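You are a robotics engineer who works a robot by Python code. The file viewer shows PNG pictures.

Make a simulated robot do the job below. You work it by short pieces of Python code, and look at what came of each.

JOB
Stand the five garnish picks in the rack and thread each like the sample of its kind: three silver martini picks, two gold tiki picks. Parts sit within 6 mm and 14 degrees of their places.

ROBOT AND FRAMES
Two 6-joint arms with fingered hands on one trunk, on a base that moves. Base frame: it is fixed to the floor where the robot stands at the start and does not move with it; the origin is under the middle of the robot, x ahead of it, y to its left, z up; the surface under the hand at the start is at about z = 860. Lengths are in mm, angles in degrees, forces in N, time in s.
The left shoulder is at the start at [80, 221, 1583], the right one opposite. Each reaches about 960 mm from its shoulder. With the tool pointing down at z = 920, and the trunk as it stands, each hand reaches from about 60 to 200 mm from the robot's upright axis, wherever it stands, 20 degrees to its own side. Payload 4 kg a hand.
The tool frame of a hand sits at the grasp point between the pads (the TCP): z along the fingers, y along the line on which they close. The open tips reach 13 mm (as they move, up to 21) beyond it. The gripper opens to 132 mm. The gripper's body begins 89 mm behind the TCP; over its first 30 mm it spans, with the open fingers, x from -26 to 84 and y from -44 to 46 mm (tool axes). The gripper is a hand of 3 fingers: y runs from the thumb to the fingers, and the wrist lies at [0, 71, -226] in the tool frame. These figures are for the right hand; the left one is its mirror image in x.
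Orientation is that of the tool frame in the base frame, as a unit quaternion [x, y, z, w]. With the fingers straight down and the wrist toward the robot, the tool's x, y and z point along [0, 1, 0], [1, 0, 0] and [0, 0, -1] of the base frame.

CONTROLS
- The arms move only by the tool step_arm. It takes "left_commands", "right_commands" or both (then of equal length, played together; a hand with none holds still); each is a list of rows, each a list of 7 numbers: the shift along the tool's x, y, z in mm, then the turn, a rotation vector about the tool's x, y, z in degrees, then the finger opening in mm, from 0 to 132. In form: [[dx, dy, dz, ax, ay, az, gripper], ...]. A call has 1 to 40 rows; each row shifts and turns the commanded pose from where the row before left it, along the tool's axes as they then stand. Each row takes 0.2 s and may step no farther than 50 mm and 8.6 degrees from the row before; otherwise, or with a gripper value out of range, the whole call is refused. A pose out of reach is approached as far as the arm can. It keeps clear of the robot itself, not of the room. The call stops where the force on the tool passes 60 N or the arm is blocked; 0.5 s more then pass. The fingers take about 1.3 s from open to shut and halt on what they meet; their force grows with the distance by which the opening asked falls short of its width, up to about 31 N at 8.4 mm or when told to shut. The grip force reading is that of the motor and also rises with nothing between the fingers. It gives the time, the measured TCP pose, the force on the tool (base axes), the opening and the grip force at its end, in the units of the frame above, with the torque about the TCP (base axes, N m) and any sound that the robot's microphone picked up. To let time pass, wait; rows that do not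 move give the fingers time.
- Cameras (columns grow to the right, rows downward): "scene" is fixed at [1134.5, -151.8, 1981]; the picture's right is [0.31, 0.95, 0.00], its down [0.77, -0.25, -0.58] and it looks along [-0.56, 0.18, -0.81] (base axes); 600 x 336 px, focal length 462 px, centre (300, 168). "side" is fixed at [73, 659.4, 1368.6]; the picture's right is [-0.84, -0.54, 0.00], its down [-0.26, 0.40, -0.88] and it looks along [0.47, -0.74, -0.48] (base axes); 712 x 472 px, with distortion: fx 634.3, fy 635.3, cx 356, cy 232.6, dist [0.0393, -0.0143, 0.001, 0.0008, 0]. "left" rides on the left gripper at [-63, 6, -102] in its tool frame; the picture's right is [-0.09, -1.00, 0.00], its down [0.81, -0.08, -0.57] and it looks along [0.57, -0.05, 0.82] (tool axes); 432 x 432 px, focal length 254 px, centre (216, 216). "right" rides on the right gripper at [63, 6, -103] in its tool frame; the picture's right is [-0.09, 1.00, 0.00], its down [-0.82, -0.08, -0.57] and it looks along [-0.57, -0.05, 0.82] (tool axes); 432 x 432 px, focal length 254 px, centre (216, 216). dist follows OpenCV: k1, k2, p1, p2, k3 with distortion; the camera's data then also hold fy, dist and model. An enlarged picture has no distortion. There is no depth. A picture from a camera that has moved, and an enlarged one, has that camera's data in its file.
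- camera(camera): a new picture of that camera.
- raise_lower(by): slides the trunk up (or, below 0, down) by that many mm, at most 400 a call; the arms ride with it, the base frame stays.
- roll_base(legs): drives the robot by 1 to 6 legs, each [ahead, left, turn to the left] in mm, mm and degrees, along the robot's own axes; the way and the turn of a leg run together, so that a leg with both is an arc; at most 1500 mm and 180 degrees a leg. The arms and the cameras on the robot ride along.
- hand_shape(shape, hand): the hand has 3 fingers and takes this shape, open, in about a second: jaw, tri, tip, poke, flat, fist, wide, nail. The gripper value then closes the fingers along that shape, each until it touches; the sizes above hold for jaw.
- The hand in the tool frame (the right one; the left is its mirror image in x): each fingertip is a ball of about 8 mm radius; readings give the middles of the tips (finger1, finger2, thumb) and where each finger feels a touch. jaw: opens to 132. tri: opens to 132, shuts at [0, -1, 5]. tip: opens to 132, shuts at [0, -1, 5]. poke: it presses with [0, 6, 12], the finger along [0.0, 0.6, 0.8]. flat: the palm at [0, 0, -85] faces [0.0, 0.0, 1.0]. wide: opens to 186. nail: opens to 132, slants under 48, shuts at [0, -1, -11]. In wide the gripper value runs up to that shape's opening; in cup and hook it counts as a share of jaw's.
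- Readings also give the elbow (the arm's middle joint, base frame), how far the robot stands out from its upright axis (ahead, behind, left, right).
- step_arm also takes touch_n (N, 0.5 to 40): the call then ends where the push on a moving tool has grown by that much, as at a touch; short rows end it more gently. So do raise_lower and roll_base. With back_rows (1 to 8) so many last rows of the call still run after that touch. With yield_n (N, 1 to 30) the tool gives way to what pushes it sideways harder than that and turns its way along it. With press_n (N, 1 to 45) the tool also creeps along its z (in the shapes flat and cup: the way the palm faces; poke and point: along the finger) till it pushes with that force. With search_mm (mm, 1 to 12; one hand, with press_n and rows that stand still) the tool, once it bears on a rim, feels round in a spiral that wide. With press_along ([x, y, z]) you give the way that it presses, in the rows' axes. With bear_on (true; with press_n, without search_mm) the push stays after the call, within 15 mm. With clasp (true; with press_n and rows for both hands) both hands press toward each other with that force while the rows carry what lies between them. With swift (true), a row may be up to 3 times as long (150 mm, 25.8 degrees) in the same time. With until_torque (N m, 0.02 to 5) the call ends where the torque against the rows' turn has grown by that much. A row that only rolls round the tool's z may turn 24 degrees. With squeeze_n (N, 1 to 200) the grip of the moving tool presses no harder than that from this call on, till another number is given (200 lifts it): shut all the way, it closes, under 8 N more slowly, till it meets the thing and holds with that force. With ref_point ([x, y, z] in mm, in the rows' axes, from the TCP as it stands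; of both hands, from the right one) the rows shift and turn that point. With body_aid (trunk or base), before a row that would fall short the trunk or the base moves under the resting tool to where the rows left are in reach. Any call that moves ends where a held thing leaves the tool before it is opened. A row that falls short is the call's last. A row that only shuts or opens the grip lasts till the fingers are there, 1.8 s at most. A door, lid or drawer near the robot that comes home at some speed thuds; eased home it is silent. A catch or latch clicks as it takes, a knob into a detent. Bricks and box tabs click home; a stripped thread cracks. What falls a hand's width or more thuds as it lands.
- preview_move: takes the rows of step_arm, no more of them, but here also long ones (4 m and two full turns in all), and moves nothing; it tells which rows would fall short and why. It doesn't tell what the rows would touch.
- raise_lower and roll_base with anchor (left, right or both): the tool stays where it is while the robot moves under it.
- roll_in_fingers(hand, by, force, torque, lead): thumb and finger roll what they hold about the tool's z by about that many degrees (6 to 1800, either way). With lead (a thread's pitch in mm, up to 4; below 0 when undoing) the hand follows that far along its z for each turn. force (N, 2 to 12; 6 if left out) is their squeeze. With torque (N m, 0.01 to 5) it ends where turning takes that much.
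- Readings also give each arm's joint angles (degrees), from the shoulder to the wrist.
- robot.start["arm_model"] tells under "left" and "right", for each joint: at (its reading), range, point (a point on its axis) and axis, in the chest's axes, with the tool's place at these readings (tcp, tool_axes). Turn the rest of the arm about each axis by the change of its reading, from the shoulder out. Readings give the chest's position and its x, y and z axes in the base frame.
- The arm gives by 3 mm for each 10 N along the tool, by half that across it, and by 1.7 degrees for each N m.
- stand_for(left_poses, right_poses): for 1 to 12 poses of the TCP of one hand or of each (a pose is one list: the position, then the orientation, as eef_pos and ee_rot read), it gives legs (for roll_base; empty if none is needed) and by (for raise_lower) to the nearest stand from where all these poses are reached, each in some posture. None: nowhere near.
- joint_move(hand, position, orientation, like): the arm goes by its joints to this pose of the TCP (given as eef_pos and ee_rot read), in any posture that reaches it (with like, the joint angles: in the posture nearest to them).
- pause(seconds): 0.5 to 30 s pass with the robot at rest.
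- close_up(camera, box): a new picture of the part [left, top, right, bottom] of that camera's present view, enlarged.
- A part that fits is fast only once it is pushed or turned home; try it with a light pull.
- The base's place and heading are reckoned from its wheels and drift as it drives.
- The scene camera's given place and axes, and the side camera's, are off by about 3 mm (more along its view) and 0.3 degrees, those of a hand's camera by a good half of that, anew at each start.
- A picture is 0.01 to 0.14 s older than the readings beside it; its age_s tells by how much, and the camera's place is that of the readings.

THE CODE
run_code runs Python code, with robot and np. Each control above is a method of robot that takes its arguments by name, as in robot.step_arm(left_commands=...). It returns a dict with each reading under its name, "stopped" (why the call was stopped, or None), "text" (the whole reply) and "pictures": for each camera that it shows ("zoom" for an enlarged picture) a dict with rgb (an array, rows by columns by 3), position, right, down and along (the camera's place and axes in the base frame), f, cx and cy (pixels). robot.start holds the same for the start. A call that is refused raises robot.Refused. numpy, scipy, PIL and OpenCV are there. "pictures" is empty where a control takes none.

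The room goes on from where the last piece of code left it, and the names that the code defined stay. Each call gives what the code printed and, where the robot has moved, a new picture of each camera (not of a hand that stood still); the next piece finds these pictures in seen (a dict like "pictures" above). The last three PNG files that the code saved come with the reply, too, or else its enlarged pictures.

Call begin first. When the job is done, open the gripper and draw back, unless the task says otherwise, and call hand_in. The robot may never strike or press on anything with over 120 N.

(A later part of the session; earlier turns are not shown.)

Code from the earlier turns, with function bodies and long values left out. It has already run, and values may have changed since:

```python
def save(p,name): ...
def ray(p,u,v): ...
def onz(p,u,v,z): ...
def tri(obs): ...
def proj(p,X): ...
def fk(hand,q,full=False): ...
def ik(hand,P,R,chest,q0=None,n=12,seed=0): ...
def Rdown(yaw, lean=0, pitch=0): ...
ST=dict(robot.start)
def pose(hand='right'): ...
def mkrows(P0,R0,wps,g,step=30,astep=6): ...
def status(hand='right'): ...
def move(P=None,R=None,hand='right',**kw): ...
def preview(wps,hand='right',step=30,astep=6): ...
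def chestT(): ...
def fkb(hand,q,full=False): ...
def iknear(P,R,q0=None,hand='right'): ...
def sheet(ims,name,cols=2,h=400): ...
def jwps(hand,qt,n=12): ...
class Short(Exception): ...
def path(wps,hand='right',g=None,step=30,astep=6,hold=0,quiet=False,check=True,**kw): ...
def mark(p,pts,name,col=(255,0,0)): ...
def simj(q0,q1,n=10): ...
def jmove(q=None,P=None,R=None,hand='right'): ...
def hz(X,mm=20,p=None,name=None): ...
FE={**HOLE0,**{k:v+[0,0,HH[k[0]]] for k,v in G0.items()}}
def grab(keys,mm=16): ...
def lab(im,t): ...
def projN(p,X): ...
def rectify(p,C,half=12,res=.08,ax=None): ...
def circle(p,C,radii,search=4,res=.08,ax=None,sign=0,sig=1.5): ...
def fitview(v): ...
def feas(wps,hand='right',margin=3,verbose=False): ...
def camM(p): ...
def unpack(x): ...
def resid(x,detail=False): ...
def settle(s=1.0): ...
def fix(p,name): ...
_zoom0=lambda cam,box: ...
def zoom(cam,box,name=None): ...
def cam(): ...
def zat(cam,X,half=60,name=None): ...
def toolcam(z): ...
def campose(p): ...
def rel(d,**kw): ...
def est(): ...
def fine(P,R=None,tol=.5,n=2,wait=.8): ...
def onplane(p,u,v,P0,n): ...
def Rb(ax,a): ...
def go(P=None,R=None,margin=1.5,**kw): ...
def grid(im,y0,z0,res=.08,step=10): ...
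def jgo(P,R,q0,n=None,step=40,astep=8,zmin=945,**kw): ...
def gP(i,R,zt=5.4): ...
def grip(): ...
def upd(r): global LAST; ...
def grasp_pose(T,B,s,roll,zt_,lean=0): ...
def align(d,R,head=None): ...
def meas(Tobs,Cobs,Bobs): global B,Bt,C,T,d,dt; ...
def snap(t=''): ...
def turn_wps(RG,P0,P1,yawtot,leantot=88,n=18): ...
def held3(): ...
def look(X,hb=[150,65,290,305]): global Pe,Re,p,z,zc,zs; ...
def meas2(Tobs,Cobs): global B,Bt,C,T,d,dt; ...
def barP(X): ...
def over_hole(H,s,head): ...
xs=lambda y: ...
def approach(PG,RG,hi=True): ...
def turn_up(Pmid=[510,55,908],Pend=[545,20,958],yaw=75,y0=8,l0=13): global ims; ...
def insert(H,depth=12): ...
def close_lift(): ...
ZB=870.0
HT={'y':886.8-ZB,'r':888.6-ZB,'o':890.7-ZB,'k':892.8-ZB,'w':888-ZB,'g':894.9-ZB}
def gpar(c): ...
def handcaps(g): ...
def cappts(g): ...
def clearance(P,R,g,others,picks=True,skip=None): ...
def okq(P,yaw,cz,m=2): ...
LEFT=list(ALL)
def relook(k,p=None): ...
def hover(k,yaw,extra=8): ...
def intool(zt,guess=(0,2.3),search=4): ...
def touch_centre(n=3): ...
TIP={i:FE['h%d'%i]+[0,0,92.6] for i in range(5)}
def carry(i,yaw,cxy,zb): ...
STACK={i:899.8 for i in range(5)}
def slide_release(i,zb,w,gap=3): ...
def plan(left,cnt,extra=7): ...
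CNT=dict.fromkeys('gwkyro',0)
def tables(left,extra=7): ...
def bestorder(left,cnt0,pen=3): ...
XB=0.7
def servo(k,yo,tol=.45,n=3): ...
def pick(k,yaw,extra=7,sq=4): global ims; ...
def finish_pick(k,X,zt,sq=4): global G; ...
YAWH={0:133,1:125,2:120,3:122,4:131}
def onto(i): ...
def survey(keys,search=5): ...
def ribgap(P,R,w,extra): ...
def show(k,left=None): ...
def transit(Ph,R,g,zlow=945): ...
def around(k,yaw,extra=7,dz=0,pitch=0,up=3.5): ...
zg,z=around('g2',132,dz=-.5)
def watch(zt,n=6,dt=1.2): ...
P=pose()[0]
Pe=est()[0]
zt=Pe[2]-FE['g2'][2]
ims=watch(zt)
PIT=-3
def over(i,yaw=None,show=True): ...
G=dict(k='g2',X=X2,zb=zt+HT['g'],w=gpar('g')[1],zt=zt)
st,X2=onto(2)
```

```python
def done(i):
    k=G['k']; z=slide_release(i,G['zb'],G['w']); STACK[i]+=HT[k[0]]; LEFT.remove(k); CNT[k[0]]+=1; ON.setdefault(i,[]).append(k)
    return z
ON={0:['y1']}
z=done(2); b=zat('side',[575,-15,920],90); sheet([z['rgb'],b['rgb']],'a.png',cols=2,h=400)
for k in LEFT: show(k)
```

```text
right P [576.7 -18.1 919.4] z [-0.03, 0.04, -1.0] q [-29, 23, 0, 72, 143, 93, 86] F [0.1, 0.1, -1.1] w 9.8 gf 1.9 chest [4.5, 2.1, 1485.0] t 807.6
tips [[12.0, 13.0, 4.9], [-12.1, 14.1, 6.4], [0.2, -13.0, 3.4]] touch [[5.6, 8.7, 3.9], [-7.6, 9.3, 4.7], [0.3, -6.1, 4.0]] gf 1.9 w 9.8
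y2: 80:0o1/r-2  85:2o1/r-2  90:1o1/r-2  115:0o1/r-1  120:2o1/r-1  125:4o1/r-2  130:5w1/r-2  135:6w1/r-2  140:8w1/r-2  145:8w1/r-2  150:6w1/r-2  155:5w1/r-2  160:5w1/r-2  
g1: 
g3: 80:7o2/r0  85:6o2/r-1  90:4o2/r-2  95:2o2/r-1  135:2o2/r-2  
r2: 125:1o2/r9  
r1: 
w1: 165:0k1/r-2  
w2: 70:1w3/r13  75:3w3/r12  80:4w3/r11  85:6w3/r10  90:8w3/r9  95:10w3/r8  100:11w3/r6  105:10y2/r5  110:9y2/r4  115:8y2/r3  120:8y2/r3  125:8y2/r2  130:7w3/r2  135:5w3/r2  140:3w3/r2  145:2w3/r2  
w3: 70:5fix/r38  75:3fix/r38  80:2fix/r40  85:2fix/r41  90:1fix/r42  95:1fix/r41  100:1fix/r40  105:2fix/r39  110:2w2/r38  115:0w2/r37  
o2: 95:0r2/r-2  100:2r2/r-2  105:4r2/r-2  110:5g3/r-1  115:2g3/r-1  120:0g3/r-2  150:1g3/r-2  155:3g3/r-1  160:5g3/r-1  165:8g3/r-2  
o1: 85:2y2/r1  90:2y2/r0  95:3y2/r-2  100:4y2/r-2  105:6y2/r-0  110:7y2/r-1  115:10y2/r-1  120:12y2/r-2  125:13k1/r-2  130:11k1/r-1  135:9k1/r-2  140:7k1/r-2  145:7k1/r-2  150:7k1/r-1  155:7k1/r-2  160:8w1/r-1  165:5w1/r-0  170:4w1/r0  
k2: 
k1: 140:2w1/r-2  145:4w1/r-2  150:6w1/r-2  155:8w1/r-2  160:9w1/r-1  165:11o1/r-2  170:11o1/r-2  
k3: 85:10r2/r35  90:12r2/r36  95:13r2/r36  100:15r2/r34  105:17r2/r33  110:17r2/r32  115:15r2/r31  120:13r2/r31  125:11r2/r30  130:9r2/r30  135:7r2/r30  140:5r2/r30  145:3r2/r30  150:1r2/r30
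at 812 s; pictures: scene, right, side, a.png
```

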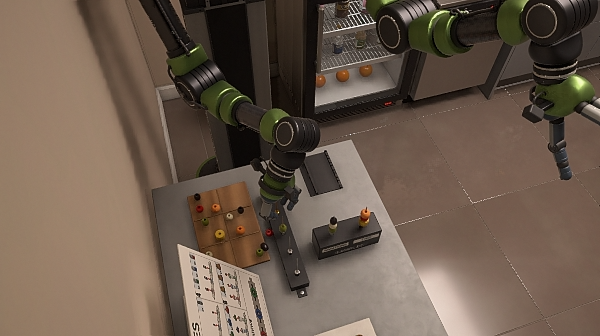

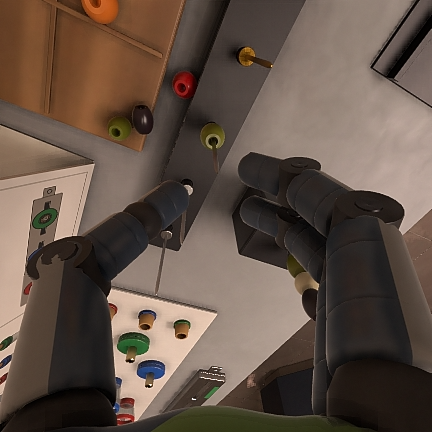

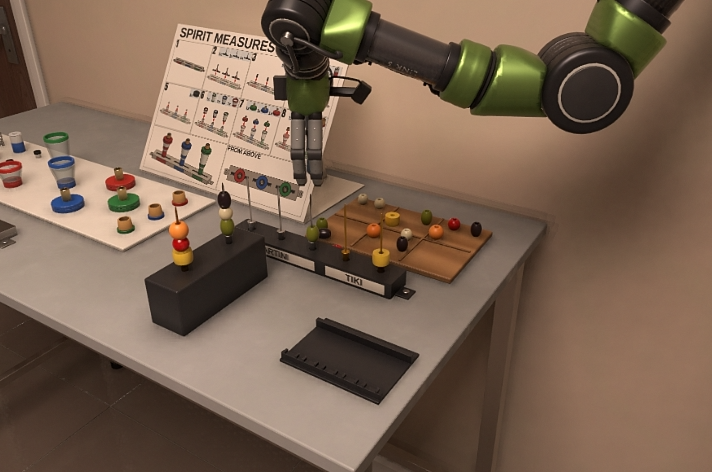

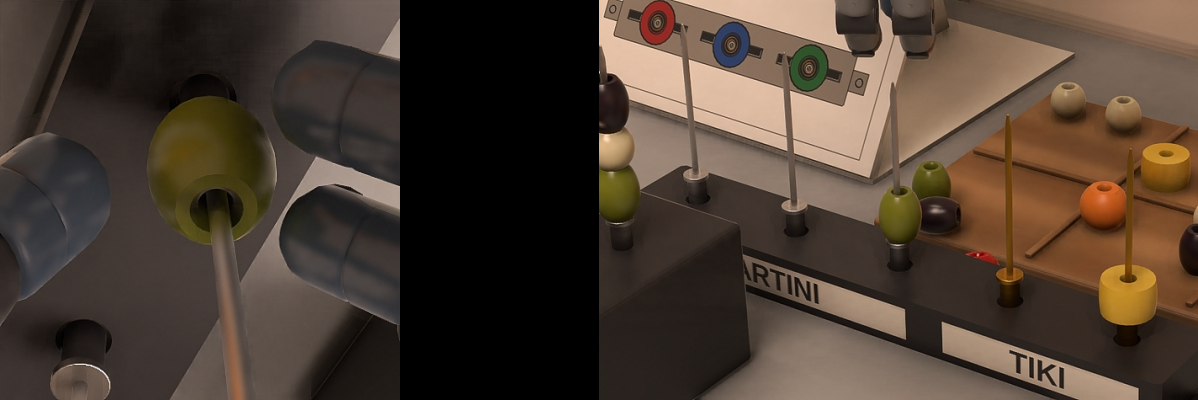

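```python
def around(k,yaw,extra=7,dz=0,pitch=PIT,up=3.5,zg=None):
    yo,w=gpar(k[0]); R=Rdown(yaw,0,pitch); c=FE[k]
    zg=zg or max(ZB+HT[k[0]]/2+4.6+dz,ZB+14.5)
    yo2=yo+.6
    Ph=np.r_[c[:2],c[2]+21]-R@np.array([XB,yo2,0])*[1,1,0]
    transit(Ph,R,w+extra)
    servo2(k,yo2,.7,2)
    rel([0,0,zg+up-est()[0][2]],step=2.5,touch_n=3,quiet=True); grip()
    X,zt,im,z=servo2(k,yo2,.5,2)
    return zg,z
def servo2(k,yo,tol=.45,n=3):
    # centre the garnish axis (world vertical) on the tool point (XB,yo,4.6)
    for i in range(n+1):
        settle(.6); Pe,Re,p=est(); zt=Pe[2]-FE[k][2]
        X,r_,s,im,z=intool(zt,(0,yo+(4.6-zt)*Re[2,1])); e=Re@(X-[XB,yo,4.6]); e[2]=0
        print('  servo z %.1f err'%Pe[2],e[:2],'r %.1f s %.2f'%(r_,s))
        if s<.17: raise Short('hole not found')
        if np.abs(e).max()<tol or i==n: break
        rel(e,quiet=True)
    return X,zt,im,z
zg,z=around('w2',100); print(zg); save(z,'a.png'); status()
```

```text
servo z 907.5 err [0.4 1.1] r 3.7 s 0.27
  servo z 908.2 err [0.4 0.3] r 3.7 s 0.26
tips [[11.4, 18.6, 5.2], [-11.9, 18.6, 4.6], [-0.3, -19.5, 3.8]] touch None gf 0.0 w 23.9
  servo z 888.7 err [0.  0.4] r 3.7 s 0.26
884.5
right P [ 574.  -218.2  888. ] z [-0.01, 0.06, -1.0] q [-7, 16, 0, 78, 143, 91, 86] F [0.5, -1.4, -0.2] w 23.9 gf 0.1 chest [5.0, 0.8, 1484.7] t 821.5
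at 821 s; pictures: scene, right, side, a.png
```

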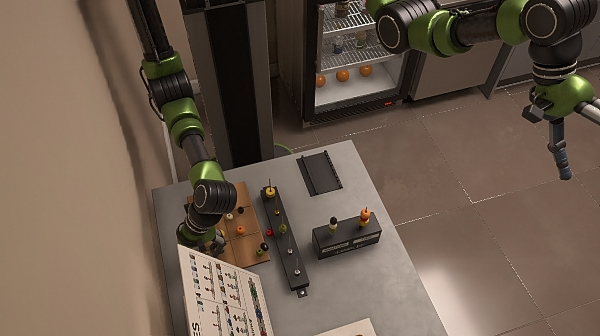

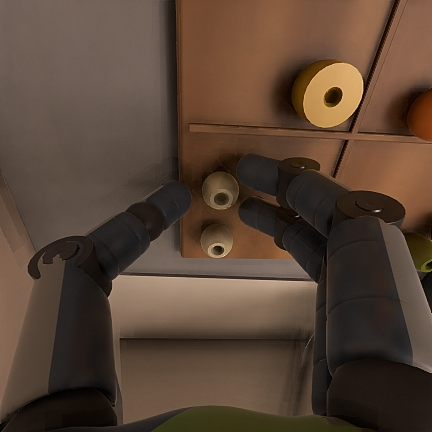

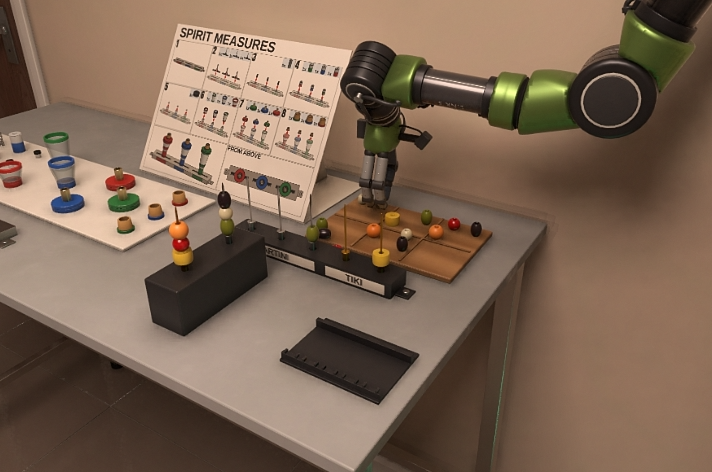

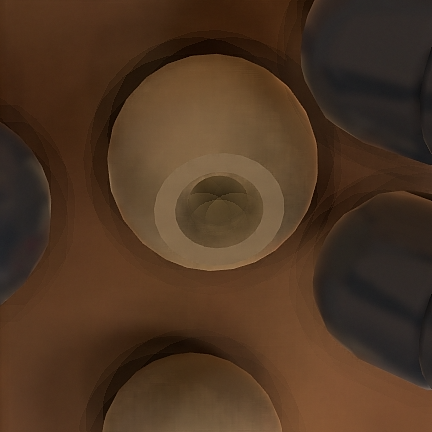

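```python
def wiggle(zt,n=4,rows=8):
    t0=ST['clock']; ims=[]
    for i in range(n):
        upd(robot.step_arm(right_commands=[[0,0,(-1 if j<rows//2 else 1)*.6,0,0,0,0] for j in range(rows)]))
        X,r_,s,im,z=intool(zt); ims.append(z['rgb'])
        print('  t %.1f'%(ST['clock']-t0),np.round(X[:2],2),'s %.2f'%s,'z %.1f'%pose()[0][2],'w',ST['right_gripper_width'],'gf',ST['right_grasp_force'],held3())
    return ims
move(g=17.5,quiet=True); grip()
for i in range(6):
    rel([0,0,-1.2 if i else -2.5],quiet=True); settle(.5); print(np.round(est()[0],1),LAST.get('right_touch'),ST['right_wrist_force'])
    if LAST.get('right_touch') is not None or est()[0][2]<884.0: break
```

```text
tips [[12.1, 17.1, 5.0], [-11.7, 16.1, 4.7], [0.1, -16.9, 4.3]] touch None gf 0.0 w 18.5
[ 574.5 -218.3  885.7] None [-0.1, -0.8, 0.6]
[ 575.5 -219.   885.5] [None, None, [-2.0, -19.3, 14.7]] [-0.4, 0.1, -0.3]
at 825 s; pictures: scene, right, side
```

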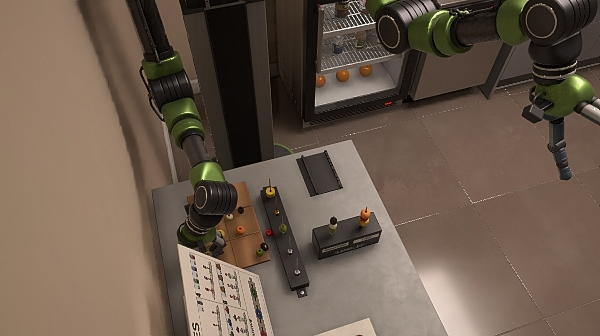

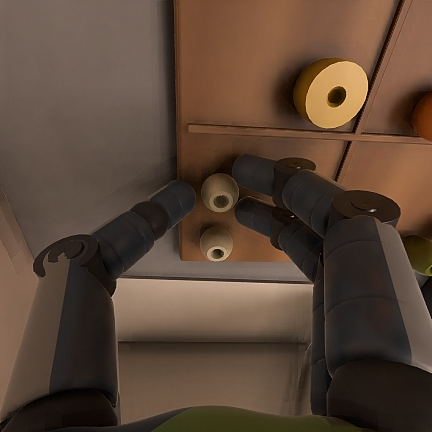

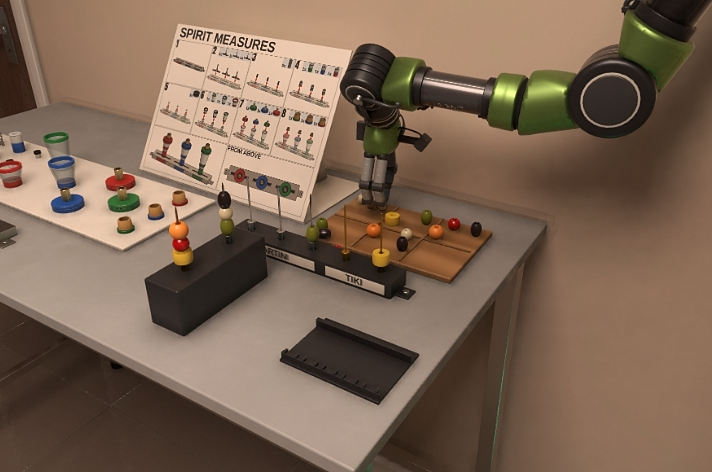

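```python
P=pose()[0]
move(P+[0,0,-1.0],Rdown(100,0,-1.5),quiet=True); settle(.5); print(np.round(est()[0],1),LAST.get('right_touch'),ST['right_wrist_force'])
zt=est()[0][2]-FE['w2'][2]; print(zt,intool(zt)[0])
move(g=0,squeeze_n=2,quiet=True); settle(.5); grip(); print(intool(zt)[0],ST['clock'])
rel([0,0,3.5],step=1.5,quiet=True); print(intool(zt)[0],ST['clock']); grip()
ims=wiggle(zt,4); sheet(ims,'a.png',cols=4,h=300); grip()
```

```text
[ 575.  -218.8  884.8] [None, None, [-3.9, -19.0, 15.2]] [-0.5, -0.3, 3.0]
-3.2217651644931493 [ 0.8  3.9 -3.2]
tips [[12.2, 14.1, 5.1], [-11.8, 13.1, 5.9], [-0.6, -13.0, 4.0]] touch [[6.5, 9.0, 5.9], [-7.8, 8.6, 7.4], [0.1, -9.1, 9.4]] gf 1.8 w 8.4
[ 1.5  3.7 -3.2] 827.8
[ 1.6  3.9 -3.2] 828.8
tips [[12.2, 14.1, 5.1], [-11.8, 13.1, 5.9], [-0.6, -13.0, 4.0]] touch [[6.4, 8.9, 6.0], [-6.4, 9.0, 7.0], [-1.0, -5.0, 6.4]] gf 2.0 w 8.4
  t 1.6 [1.6 3.9] s 0.26 z 887.9 w 8.4 gf 2.3 True
  t 3.6 [1.6 3.9] s 0.26 z 887.2 w 8.4 gf 1.6 True
  t 5.4 [1.6 3.9] s 0.26 z 886.2 w 8.4 gf 2.1 True
  t 7.0 [1.6 3.9] s 0.26 z 888.5 w 8.4 gf 1.8 True
tips [[12.2, 14.1, 5.1], [-11.8, 13.1, 5.9], [-0.6, -13.0, 4.0]] touch [[7.1, 9.5, 5.8], [-7.3, 9.3, 8.1], [-0.1, -5.4, 5.7]] gf 1.8 w 8.4
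at 836 s; pictures: scene, right, side, a.png
```

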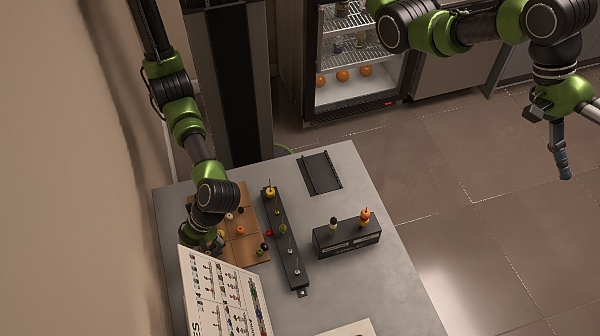

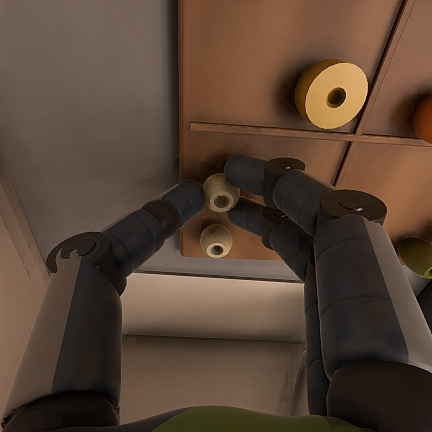

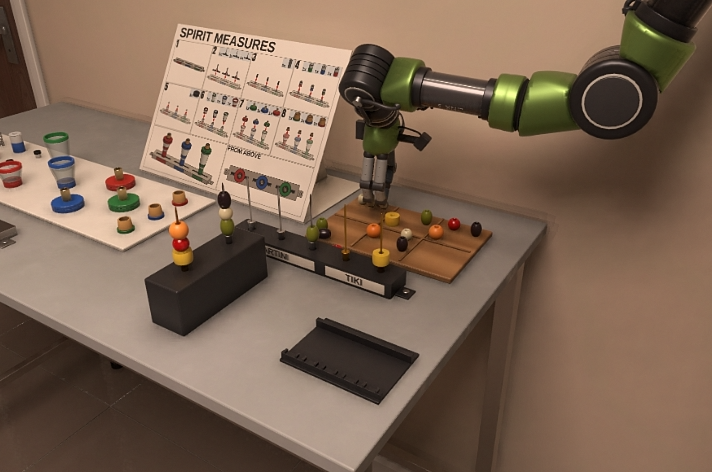

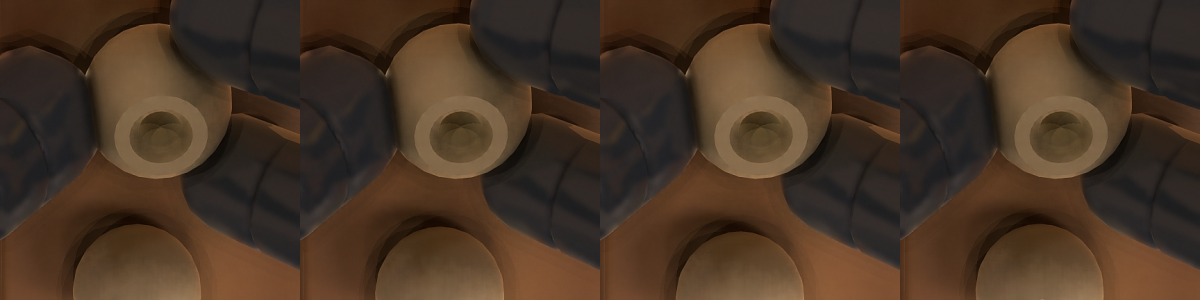

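```python
PIT=-1.5
zt+=.7; X2=intool(zt)[0]
G=dict(k='w2',X=X2,zb=zt+HT['w'],w=gpar('w')[1],zt=zt)
def over(i,yaw=None,show=True):
    X=G['X']; R=Rdown(yaw or YAWH[i],0,G.get('pitch',PIT)); P=pose()[0]; H=HT[G['k'][0]]
    Pt=TIP[i]+[0,0,3+H]-R@X; zc=Pt[2]+7
    wps=[([P[0],P[1],925],None),([min(P[0],590),min(max(P[1],-150),-100),zc],Rdown(min(135,yaw or 135),0,PIT)),([Pt[0],Pt[1],zc],R),(Pt,R)]
    assert feas(wps,margin=1)
    path(wps[:1],step=7,quiet=True); path(wps[1:3],step=12,astep=3,quiet=True); path(wps[3:],step=4,quiet=True)
    X2,r_,s,im,z=intool(G['zt']); print('  in tool now',X2,'s %.2f'%s); grip()
    assert held3() and np.abs(X2-X).max()<1.5
    Pt=TIP[i]+[0,0,3+H]-R@((X+X2)/2)
    Pe,Re,p=fine(Pt,None,tol=.8,n=2,wait=.6); print('  aim',Pt,'at',Pe)
    if show: look(i)
def look(i):
    a=zoom('right',[166,140,266,240]); b=zat('side',TIP[i],30); c=zat('scene',TIP[i],25)
    sq=lambda m:m[:,(m.shape[1]-m.shape[0])//2:(m.shape[1]+m.shape[0])//2]
    sheet([a['rgb'],sq(b['rgb']),sq(c['rgb'])],'b.png',cols=3,h=330)
over(2)
```

```text
in tool now [ 1.1  3.9 -2.5] s 0.25
tips [[12.2, 14.1, 5.1], [-11.8, 13.1, 5.9], [-0.6, -13.0, 4.0]] touch [[6.2, 8.4, 6.4], [-6.8, 8.9, 6.8], [-0.1, -4.4, 5.5]] gf 2.1 w 8.4
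  aim [578.4 -18.3 996.8] at [578.  -18.2 997.2]
at 847 s; pictures: scene, right, side, b.png
```

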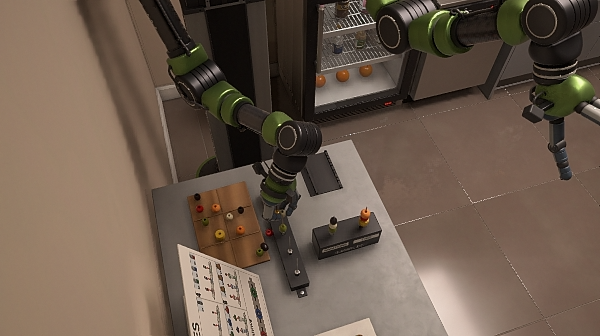

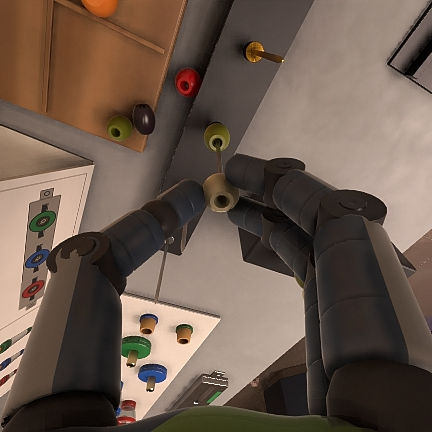

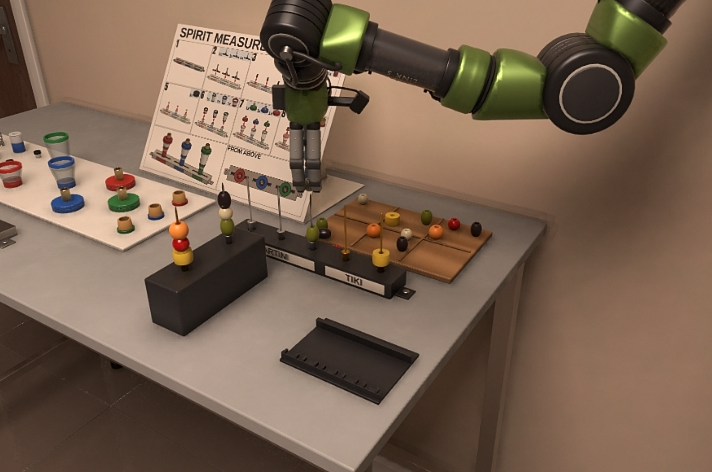

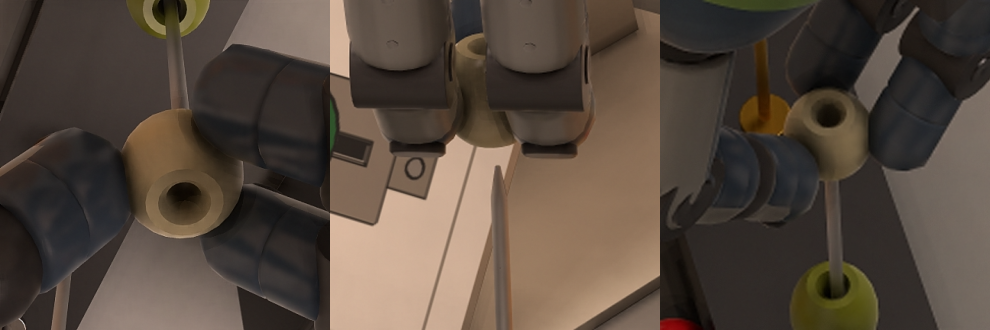

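```python
st,X2=onto(2); print(st); status()
```

```text
tips [[12.2, 14.1, 5.1], [-11.8, 13.1, 5.9], [-0.6, -13.0, 4.0]] touch [[7.9, 9.5, 6.1], [-6.8, 9.0, 7.0], [-0.1, -5.2, 5.7]] gf 1.6 w 8.4
  in tool after [ 1.2  4.  -2.5] s 0.28
None
right P [577.1 -16.  970.1] z [-0.01, 0.02, -1.0] q [-29, 24, 0, 79, 141, 100, 81] F [-0.2, 0.2, 0.1] w 8.4 gf 1.6 chest [4.5, 1.1, 1485.0] t 851.3
at 851 s; pictures: scene, right, side, c.png
```

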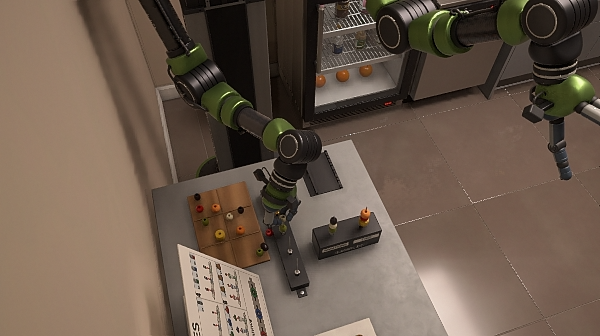

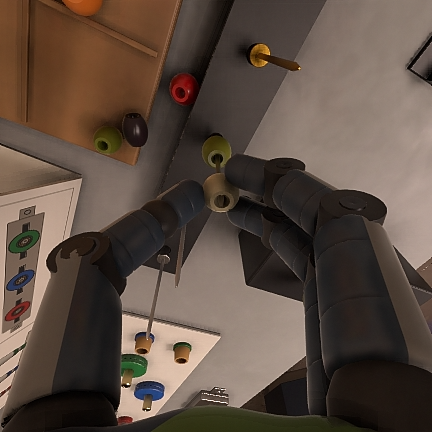

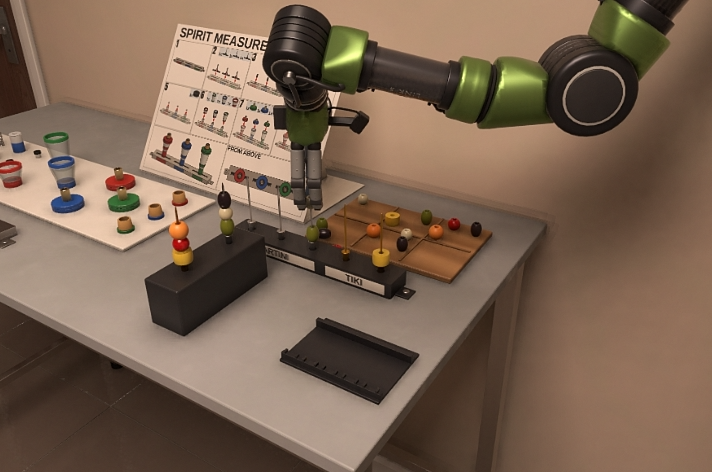

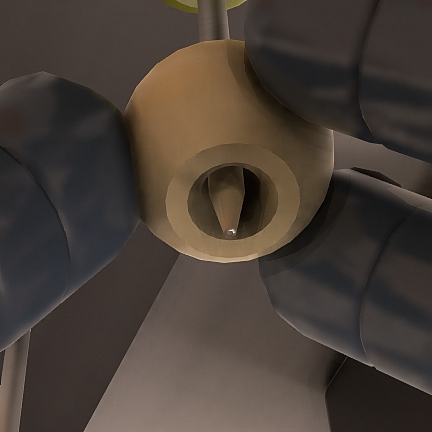

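```python
z=done(2); b=zat('side',[575,-15,920],90); sheet([z['rgb'],b['rgb']],'a.png',cols=2,h=400)
zg,z=around('k3',108,dz=-.3); print(zg); save(z,'b.png'); status()
```

```text
right P [577.6 -16.9 941.9] z [-0.01, 0.02, -1.0] q [-29, 24, 0, 75, 141, 96, 84] F [0.5, -0.1, -0.1] w 8.4 gf 2.0 chest [4.5, 1.2, 1485.0] t 853.5
tips [[12.2, 14.1, 5.1], [-11.8, 13.1, 5.9], [-0.6, -13.0, 4.0]] touch [[7.6, 9.1, 5.7], [-7.1, 8.6, 7.6], [0.2, -4.9, 6.1]] gf 2.0 w 8.4
  servo z 913.8 err [0.1 1.3] r 3.7 s 0.28
  servo z 913.5 err [-0.2 -0.4] r 3.7 s 0.28
tips [[11.9, 19.0, 6.6], [-11.9, 18.2, 6.4], [0.3, -20.2, 4.5]] touch None gf 0.1 w 19.4
  servo z 889.4 err [-0.6 -0.3] r 3.7 s 0.28
  servo z 889.5 err [-0.6 -0.3] r 3.7 s 0.28
  servo z 889.6 err [ 0.7 -0.2] r 3.7 s 0.28
885.7
right P [ 392.1 -214.1  889.7] z [-0.02, 0.05, -1.0] q [-12, -13, 0, 111, 144, 92, 80] F [-0.5, 0.1, 0.7] w 19.4 gf 0.1 chest [4.1, 0.8, 1484.4] t 869.7
at 870 s; pictures: scene, right, side, a.png, b.png
```

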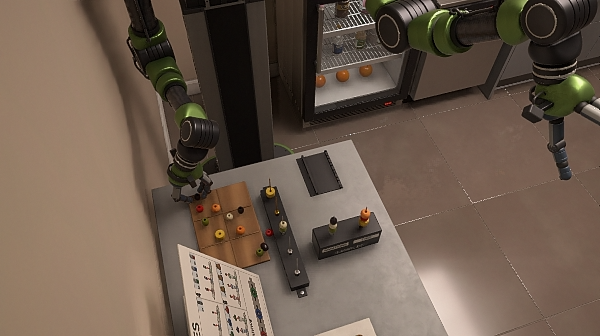

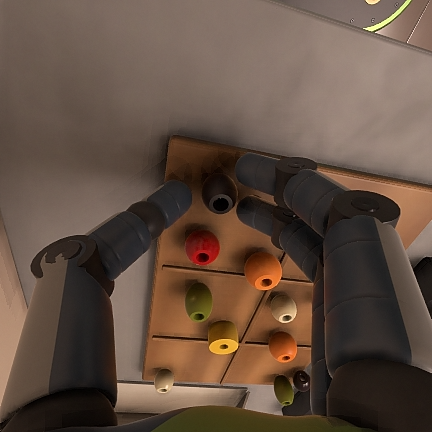

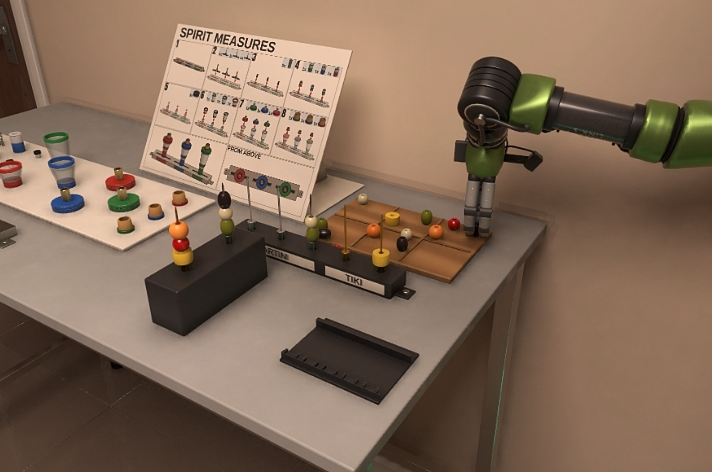

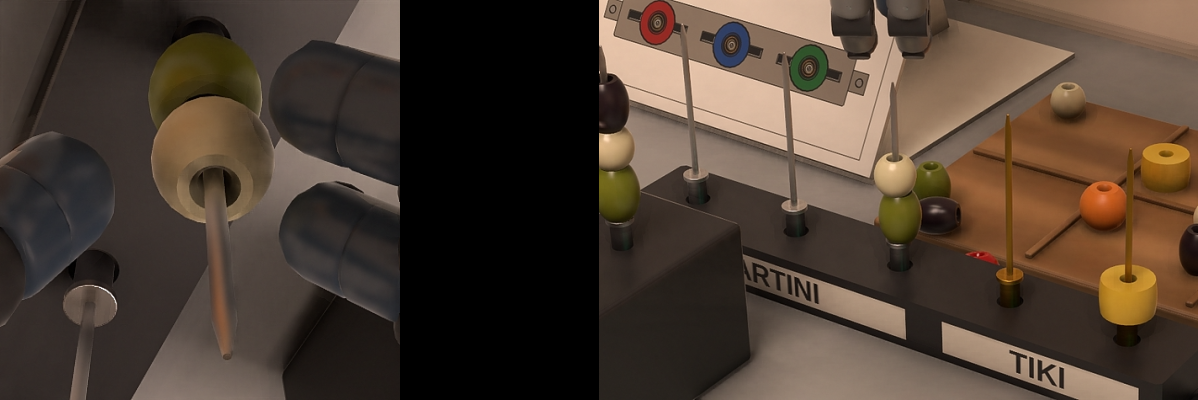

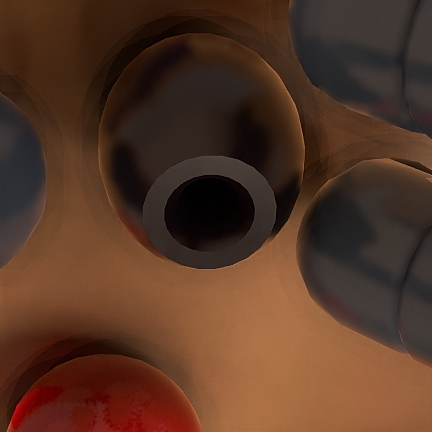

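```python
def grab(k,zg,sq=2,test=2,R=None):
    global G
    P=pose()[0]; Pe=est()[0]
    move(P+[0,0,zg-Pe[2]],R,step=1.5,quiet=True); settle(.5)
    Pe=est()[0]
    if Pe[2]-zg>.8 and LAST.get('right_touch') is None:
        rel([0,0,zg-Pe[2]],quiet=True); settle(.5); Pe=est()[0]
    zt=Pe[2]-FE[k][2]; X0,_,_,_,z0=intool(zt); print('  at',Pe,'touch',LAST.get('right_touch'),X0)
    move(g=0,squeeze_n=sq,quiet=True); settle(.8); X1,_,_,_,z1=intool(zt); print('  shut',X1)
    rel([0,0,3.5],step=1.5,quiet=True); grip()
    ims=[z0['rgb'],z1['rgb']]+wiggle(zt,test)[-1:]; sheet(ims,'a.png',cols=3,h=300)
    X2=intool(zt)[0]
    dz=np.clip((X2[0]-XB)/.66/2,-1.2,1.2); zt+=dz; X3=intool(zt)[0]
    G=dict(k=k,X=X3,zb=zt+HT[k[0]],w=gpar(k[0])[1],zt=zt,pitch=float(np.degrees(np.arcsin(-pose()[1][2,1]))))
    print('  G',G)
    assert held3() and np.abs(X2-X1).max()<1.2
grab('k3',zg,R=Rdown(108,0,-2))
```

```text
at [ 392.4 -215.1  886.1] touch None [ 0.3  3.8 -6.7]
  shut [ 1.6  2.9 -6.7]
tips [[12.3, 13.0, 5.8], [-10.9, 11.8, 6.6], [-0.6, -14.1, 4.7]] touch [[7.2, 8.4, 5.4], [-7.0, 7.0, 5.6], [0.0, -6.1, 5.5]] gf 1.7 w 6.8
  t 1.7 [1.6 2.9] s 0.28 z 890.2 w 6.8 gf 1.5 True
  t 3.4 [1.6 2.9] s 0.28 z 890.2 w 6.8 gf 1.8 True
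  G {'k': 'k3', 'X': array([ 1.2,  2.9, -6. ]), 'zb': np.float64(16.795585207407637), 'w': np.float64(13.622337440599487), 'zt': np.float64(-6.004414792592319), 'pitch': -2.0724265655608267}
at 877 s; pictures: scene, right, side, a.png
```

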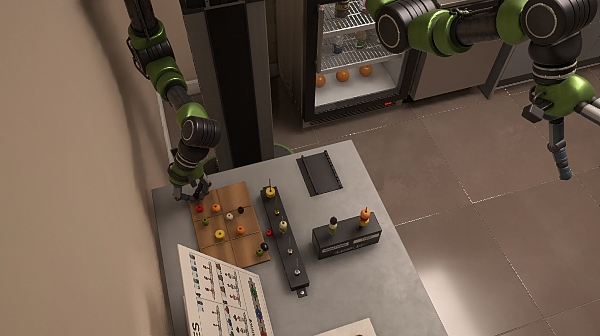

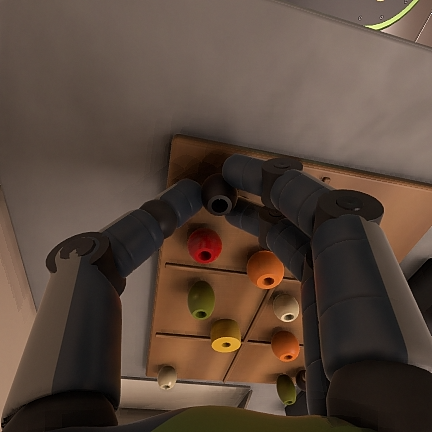

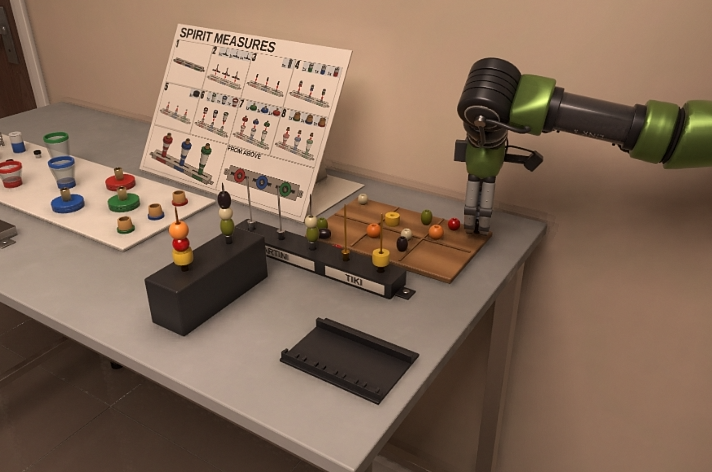

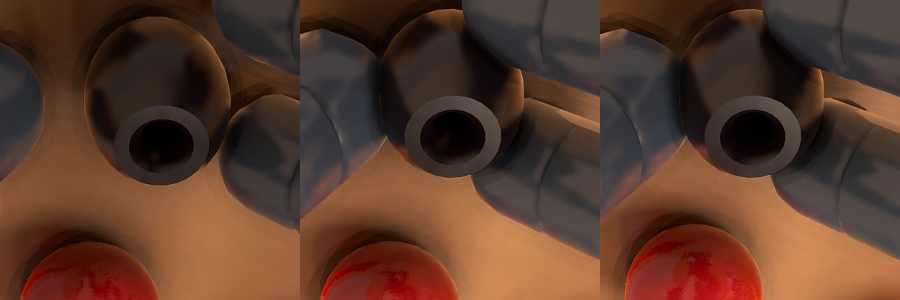

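```python
def over(i,yaw=None,show=True):
    X=G['X']; R=Rdown(yaw or YAWH[i],0,G.get('pitch',PIT)); P=pose()[0]; H=HT[G['k'][0]]; off=np.array(G.get('off',[0,0,0]))
    Pt=TIP[i]+[0,0,3+H]-R@(X+off); zc=Pt[2]+7
    wps=[([P[0],P[1],925],None),([min(max(P[0],440),590),min(max(P[1],-150),-100),zc],Rdown(130,0,PIT)),([Pt[0],Pt[1],zc],R),(Pt,R)]
    assert feas(wps,margin=1)
    path(wps[:1],step=7,quiet=True); path(wps[1:3],step=12,astep=3,quiet=True); path(wps[3:],step=4,quiet=True)
    X2,r_,s,im,z=intool(G['zt']); print('  in tool now',X2,'s %.2f'%s); grip()
    assert held3() and np.abs(X2-X).max()<1.5
    Pt=TIP[i]+[0,0,3+H]-R@((X+X2)/2+off)
    Pe,Re,p=fine(Pt,None,tol=.8,n=2,wait=.6); print('  aim',Pt,'at',Pe)
    if show: look(i)
G['off']=[-.5,.4,0]
over(2)
```

```text
in tool now [ 1.2  2.7 -6. ] s 0.27
tips [[12.3, 13.0, 5.8], [-10.9, 11.8, 6.6], [-0.6, -14.1, 4.7]] touch [[7.0, 8.7, 3.9], [-6.7, 6.8, 4.7], [0.4, -6.2, 4.9]] gf 1.9 w 6.8
  aim [577.5 -17.8 998.1] at [577.1 -18.1 998. ]
at 888 s; pictures: scene, right, side, b.png
```

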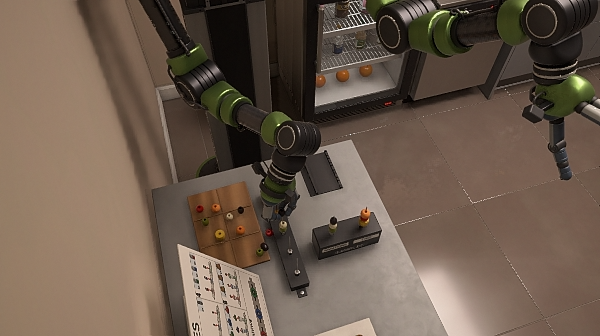

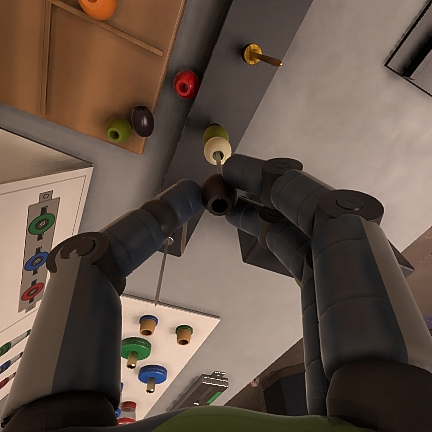

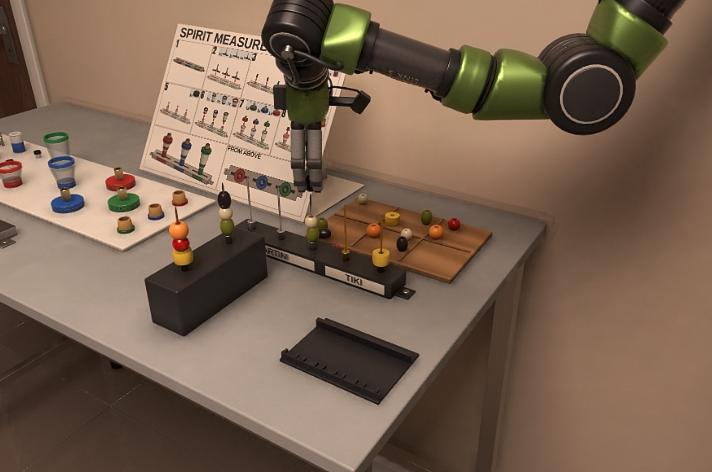

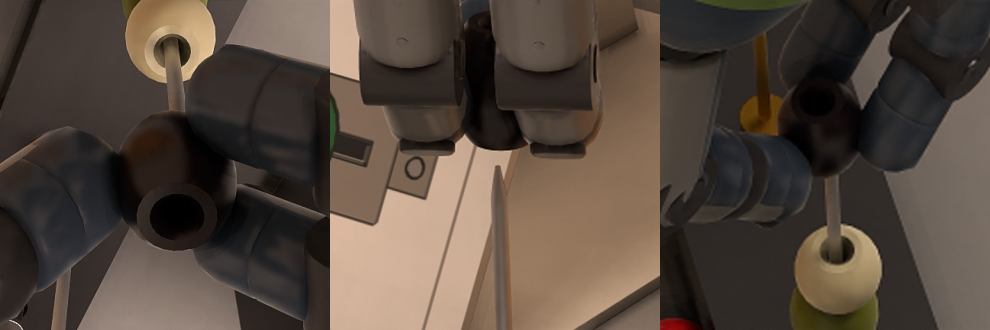

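```python
rel([0,.9,0],quiet=True)
st,X2=onto(2); print(st); status()
```

```text
tips [[12.3, 13.0, 5.8], [-10.9, 11.8, 6.6], [-0.6, -14.1, 4.7]] touch [[6.8, 8.2, 5.3], [-7.3, 7.2, 5.3], [0.5, -5.8, 4.9]] gf 1.9 w 6.8
  in tool after [ 1.2  2.8 -6. ] s 0.27
None
right P [577.3 -18.3 964.4] z [-0.01, 0.03, -1.0] q [-29, 24, 0, 79, 141, 99, 82] F [-0.6, -0.9, 0.2] w 6.8 gf 1.9 chest [4.5, 1.8, 1485.1] t 894.3
at 894 s; pictures: scene, right, side, c.png
```

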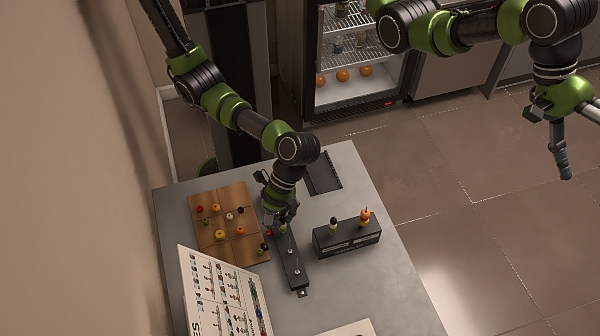

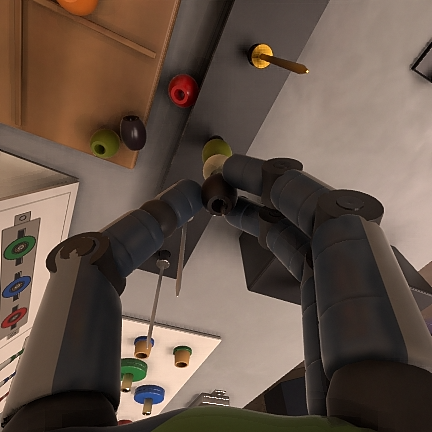

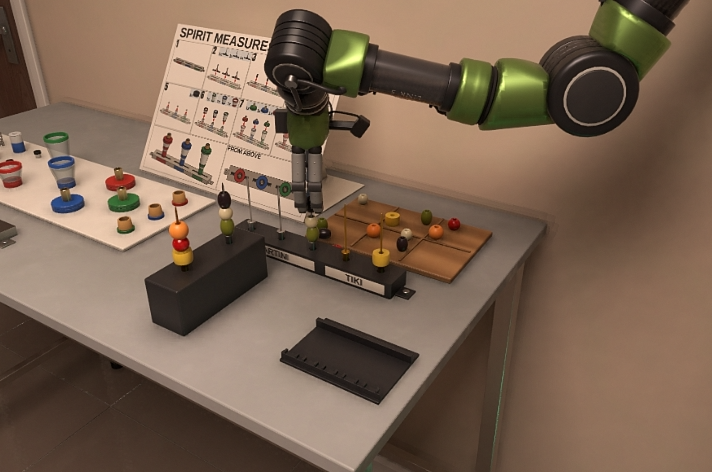

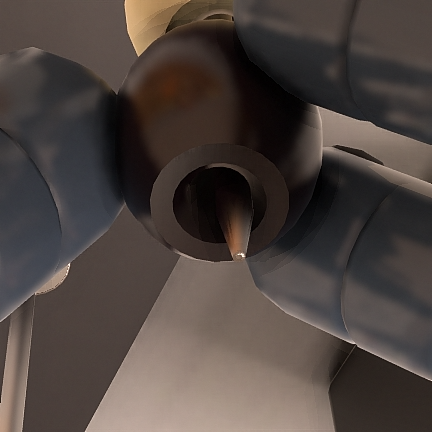

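```python
z=done(2); b=zat('side',[600,20,940],110); sheet([z['rgb'],b['rgb']],'a.png',cols=2,h=400)
for k in LEFT: show(k)
```

```text
right P [576.5 -18.6 963.2] z [-0.01, 0.03, -1.0] q [-29, 24, 0, 79, 142, 99, 82] F [0.6, 0.1, 0.4] w 6.8 gf 2.0 chest [4.5, 1.8, 1485.1] t 894.9
tips [[12.3, 13.0, 5.8], [-10.9, 11.8, 6.6], [-0.6, -14.1, 4.7]] touch [[7.6, 7.9, 4.4], [-6.4, 6.1, 5.0], [0.6, -6.0, 4.3]] gf 2.0 w 6.8
y2: 80:0o1/r-2  85:2o1/r-2  90:1o1/r-2  115:0o1/r-1  120:2o1/r-1  125:4o1/r-2  130:5w1/r-2  135:6w1/r-2  140:8w1/r-2  145:8w1/r-2  150:6w1/r-2  155:5w1/r-2  160:5w1/r-2  
g1: 
g3: 80:7o2/r0  85:6o2/r-1  90:4o2/r-2  95:2o2/r-1  135:2o2/r-2  
r2: 125:1o2/r9  130:3o2/r7  135:5o2/r6  140:7o2/r5  145:8o2/r4  150:10o2/r3  155:8g3/r2  160:6g3/r1  
r1: 
w1: 165:0k1/r-2  
w3: 70:5fix/r38  75:3fix/r38  80:2fix/r40  85:2fix/r41  90:1fix/r42  95:1fix/r41  100:1fix/r40  105:2fix/r39  110:3fix/r38  115:4fix/r37  120:5fix/r36  125:7fix/r36  130:9fix/r35  135:11fix/r35  140:8fix/r35  145:6fix/r36  150:3fix/r36  155:1fix/r37  
o2: 95:0r2/r-2  100:2r2/r-2  105:4r2/r-2  110:5g3/r-1  115:2g3/r-1  120:0g3/r-2  150:1g3/r-2  155:3g3/r-1  160:5g3/r-1  165:8g3/r-2  
o1: 85:2y2/r1  90:2y2/r0  95:3y2/r-2  100:4y2/r-2  105:6y2/r-0  110:7y2/r-1  115:10y2/r-1  120:12y2/r-2  125:13k1/r-2  130:11k1/r-1  135:9k1/r-2  140:7k1/r-2  145:7k1/r-2  150:7k1/r-1  155:7k1/r-2  160:8w1/r-1  165:5w1/r-0  170:4w1/r0  
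k2: 
k1: 140:2w1/r-2  145:4w1/r-2  150:6w1/r-2  155:8w1/r-2  160:9w1/r-1  165:11o1/r-2  170:11o1/r-2
at 898 s; pictures: scene, right, side, a.png
```

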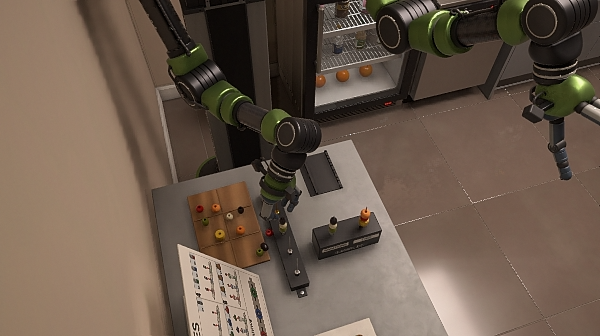

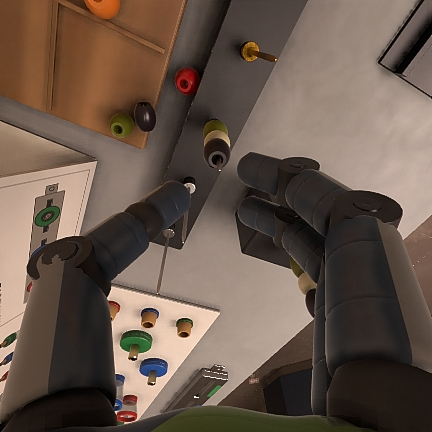

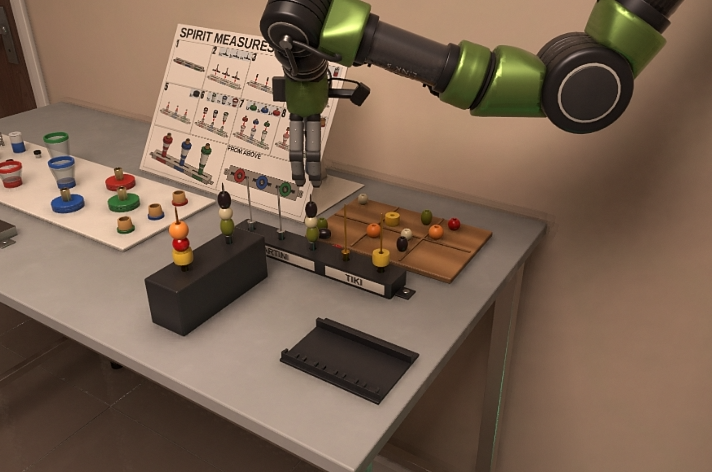

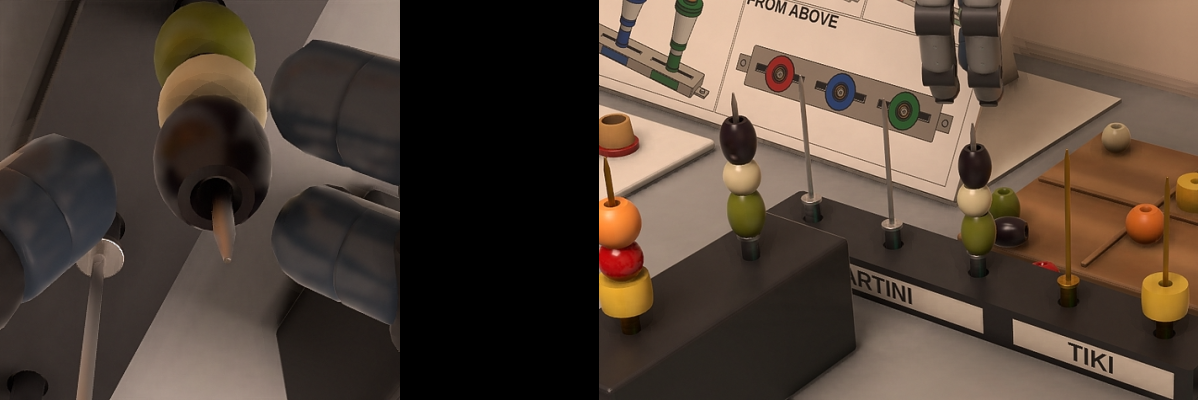

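```python
zg,z=around('r2',146,pitch=-1.8,zg=884.8); print(zg); save(z,'b.png'); status()
```

```text
servo z 909.3 err [0.7 0.2] r 3.7 s 0.28
  servo z 910.2 err [-0.2 -0.2] r 3.8 s 0.28
tips [[12.6, 19.5, 5.5], [-12.4, 20.2, 4.9], [-0.4, -21.2, 4.3]] touch None gf 0.1 w 24.6
  servo z 887.9 err [-1.2  0.2] r 3.8 s 0.28
  servo z 887.6 err [ 1.  -0.1] r 3.7 s 0.28
  servo z 888.0 err [-0.5  0.1] r 3.7 s 0.28
884.8
right P [ 433.9 -213.6  887.7] z [-0.02, 0.02, -1.0] q [-8, -13, 0, 110, 154, 68, 45] F [-0.2, 0.1, -1.0] w 24.6 gf 0.1 chest [4.4, 0.1, 1484.4] t 909.7
at 910 s; pictures: scene, right, side, b.png
```

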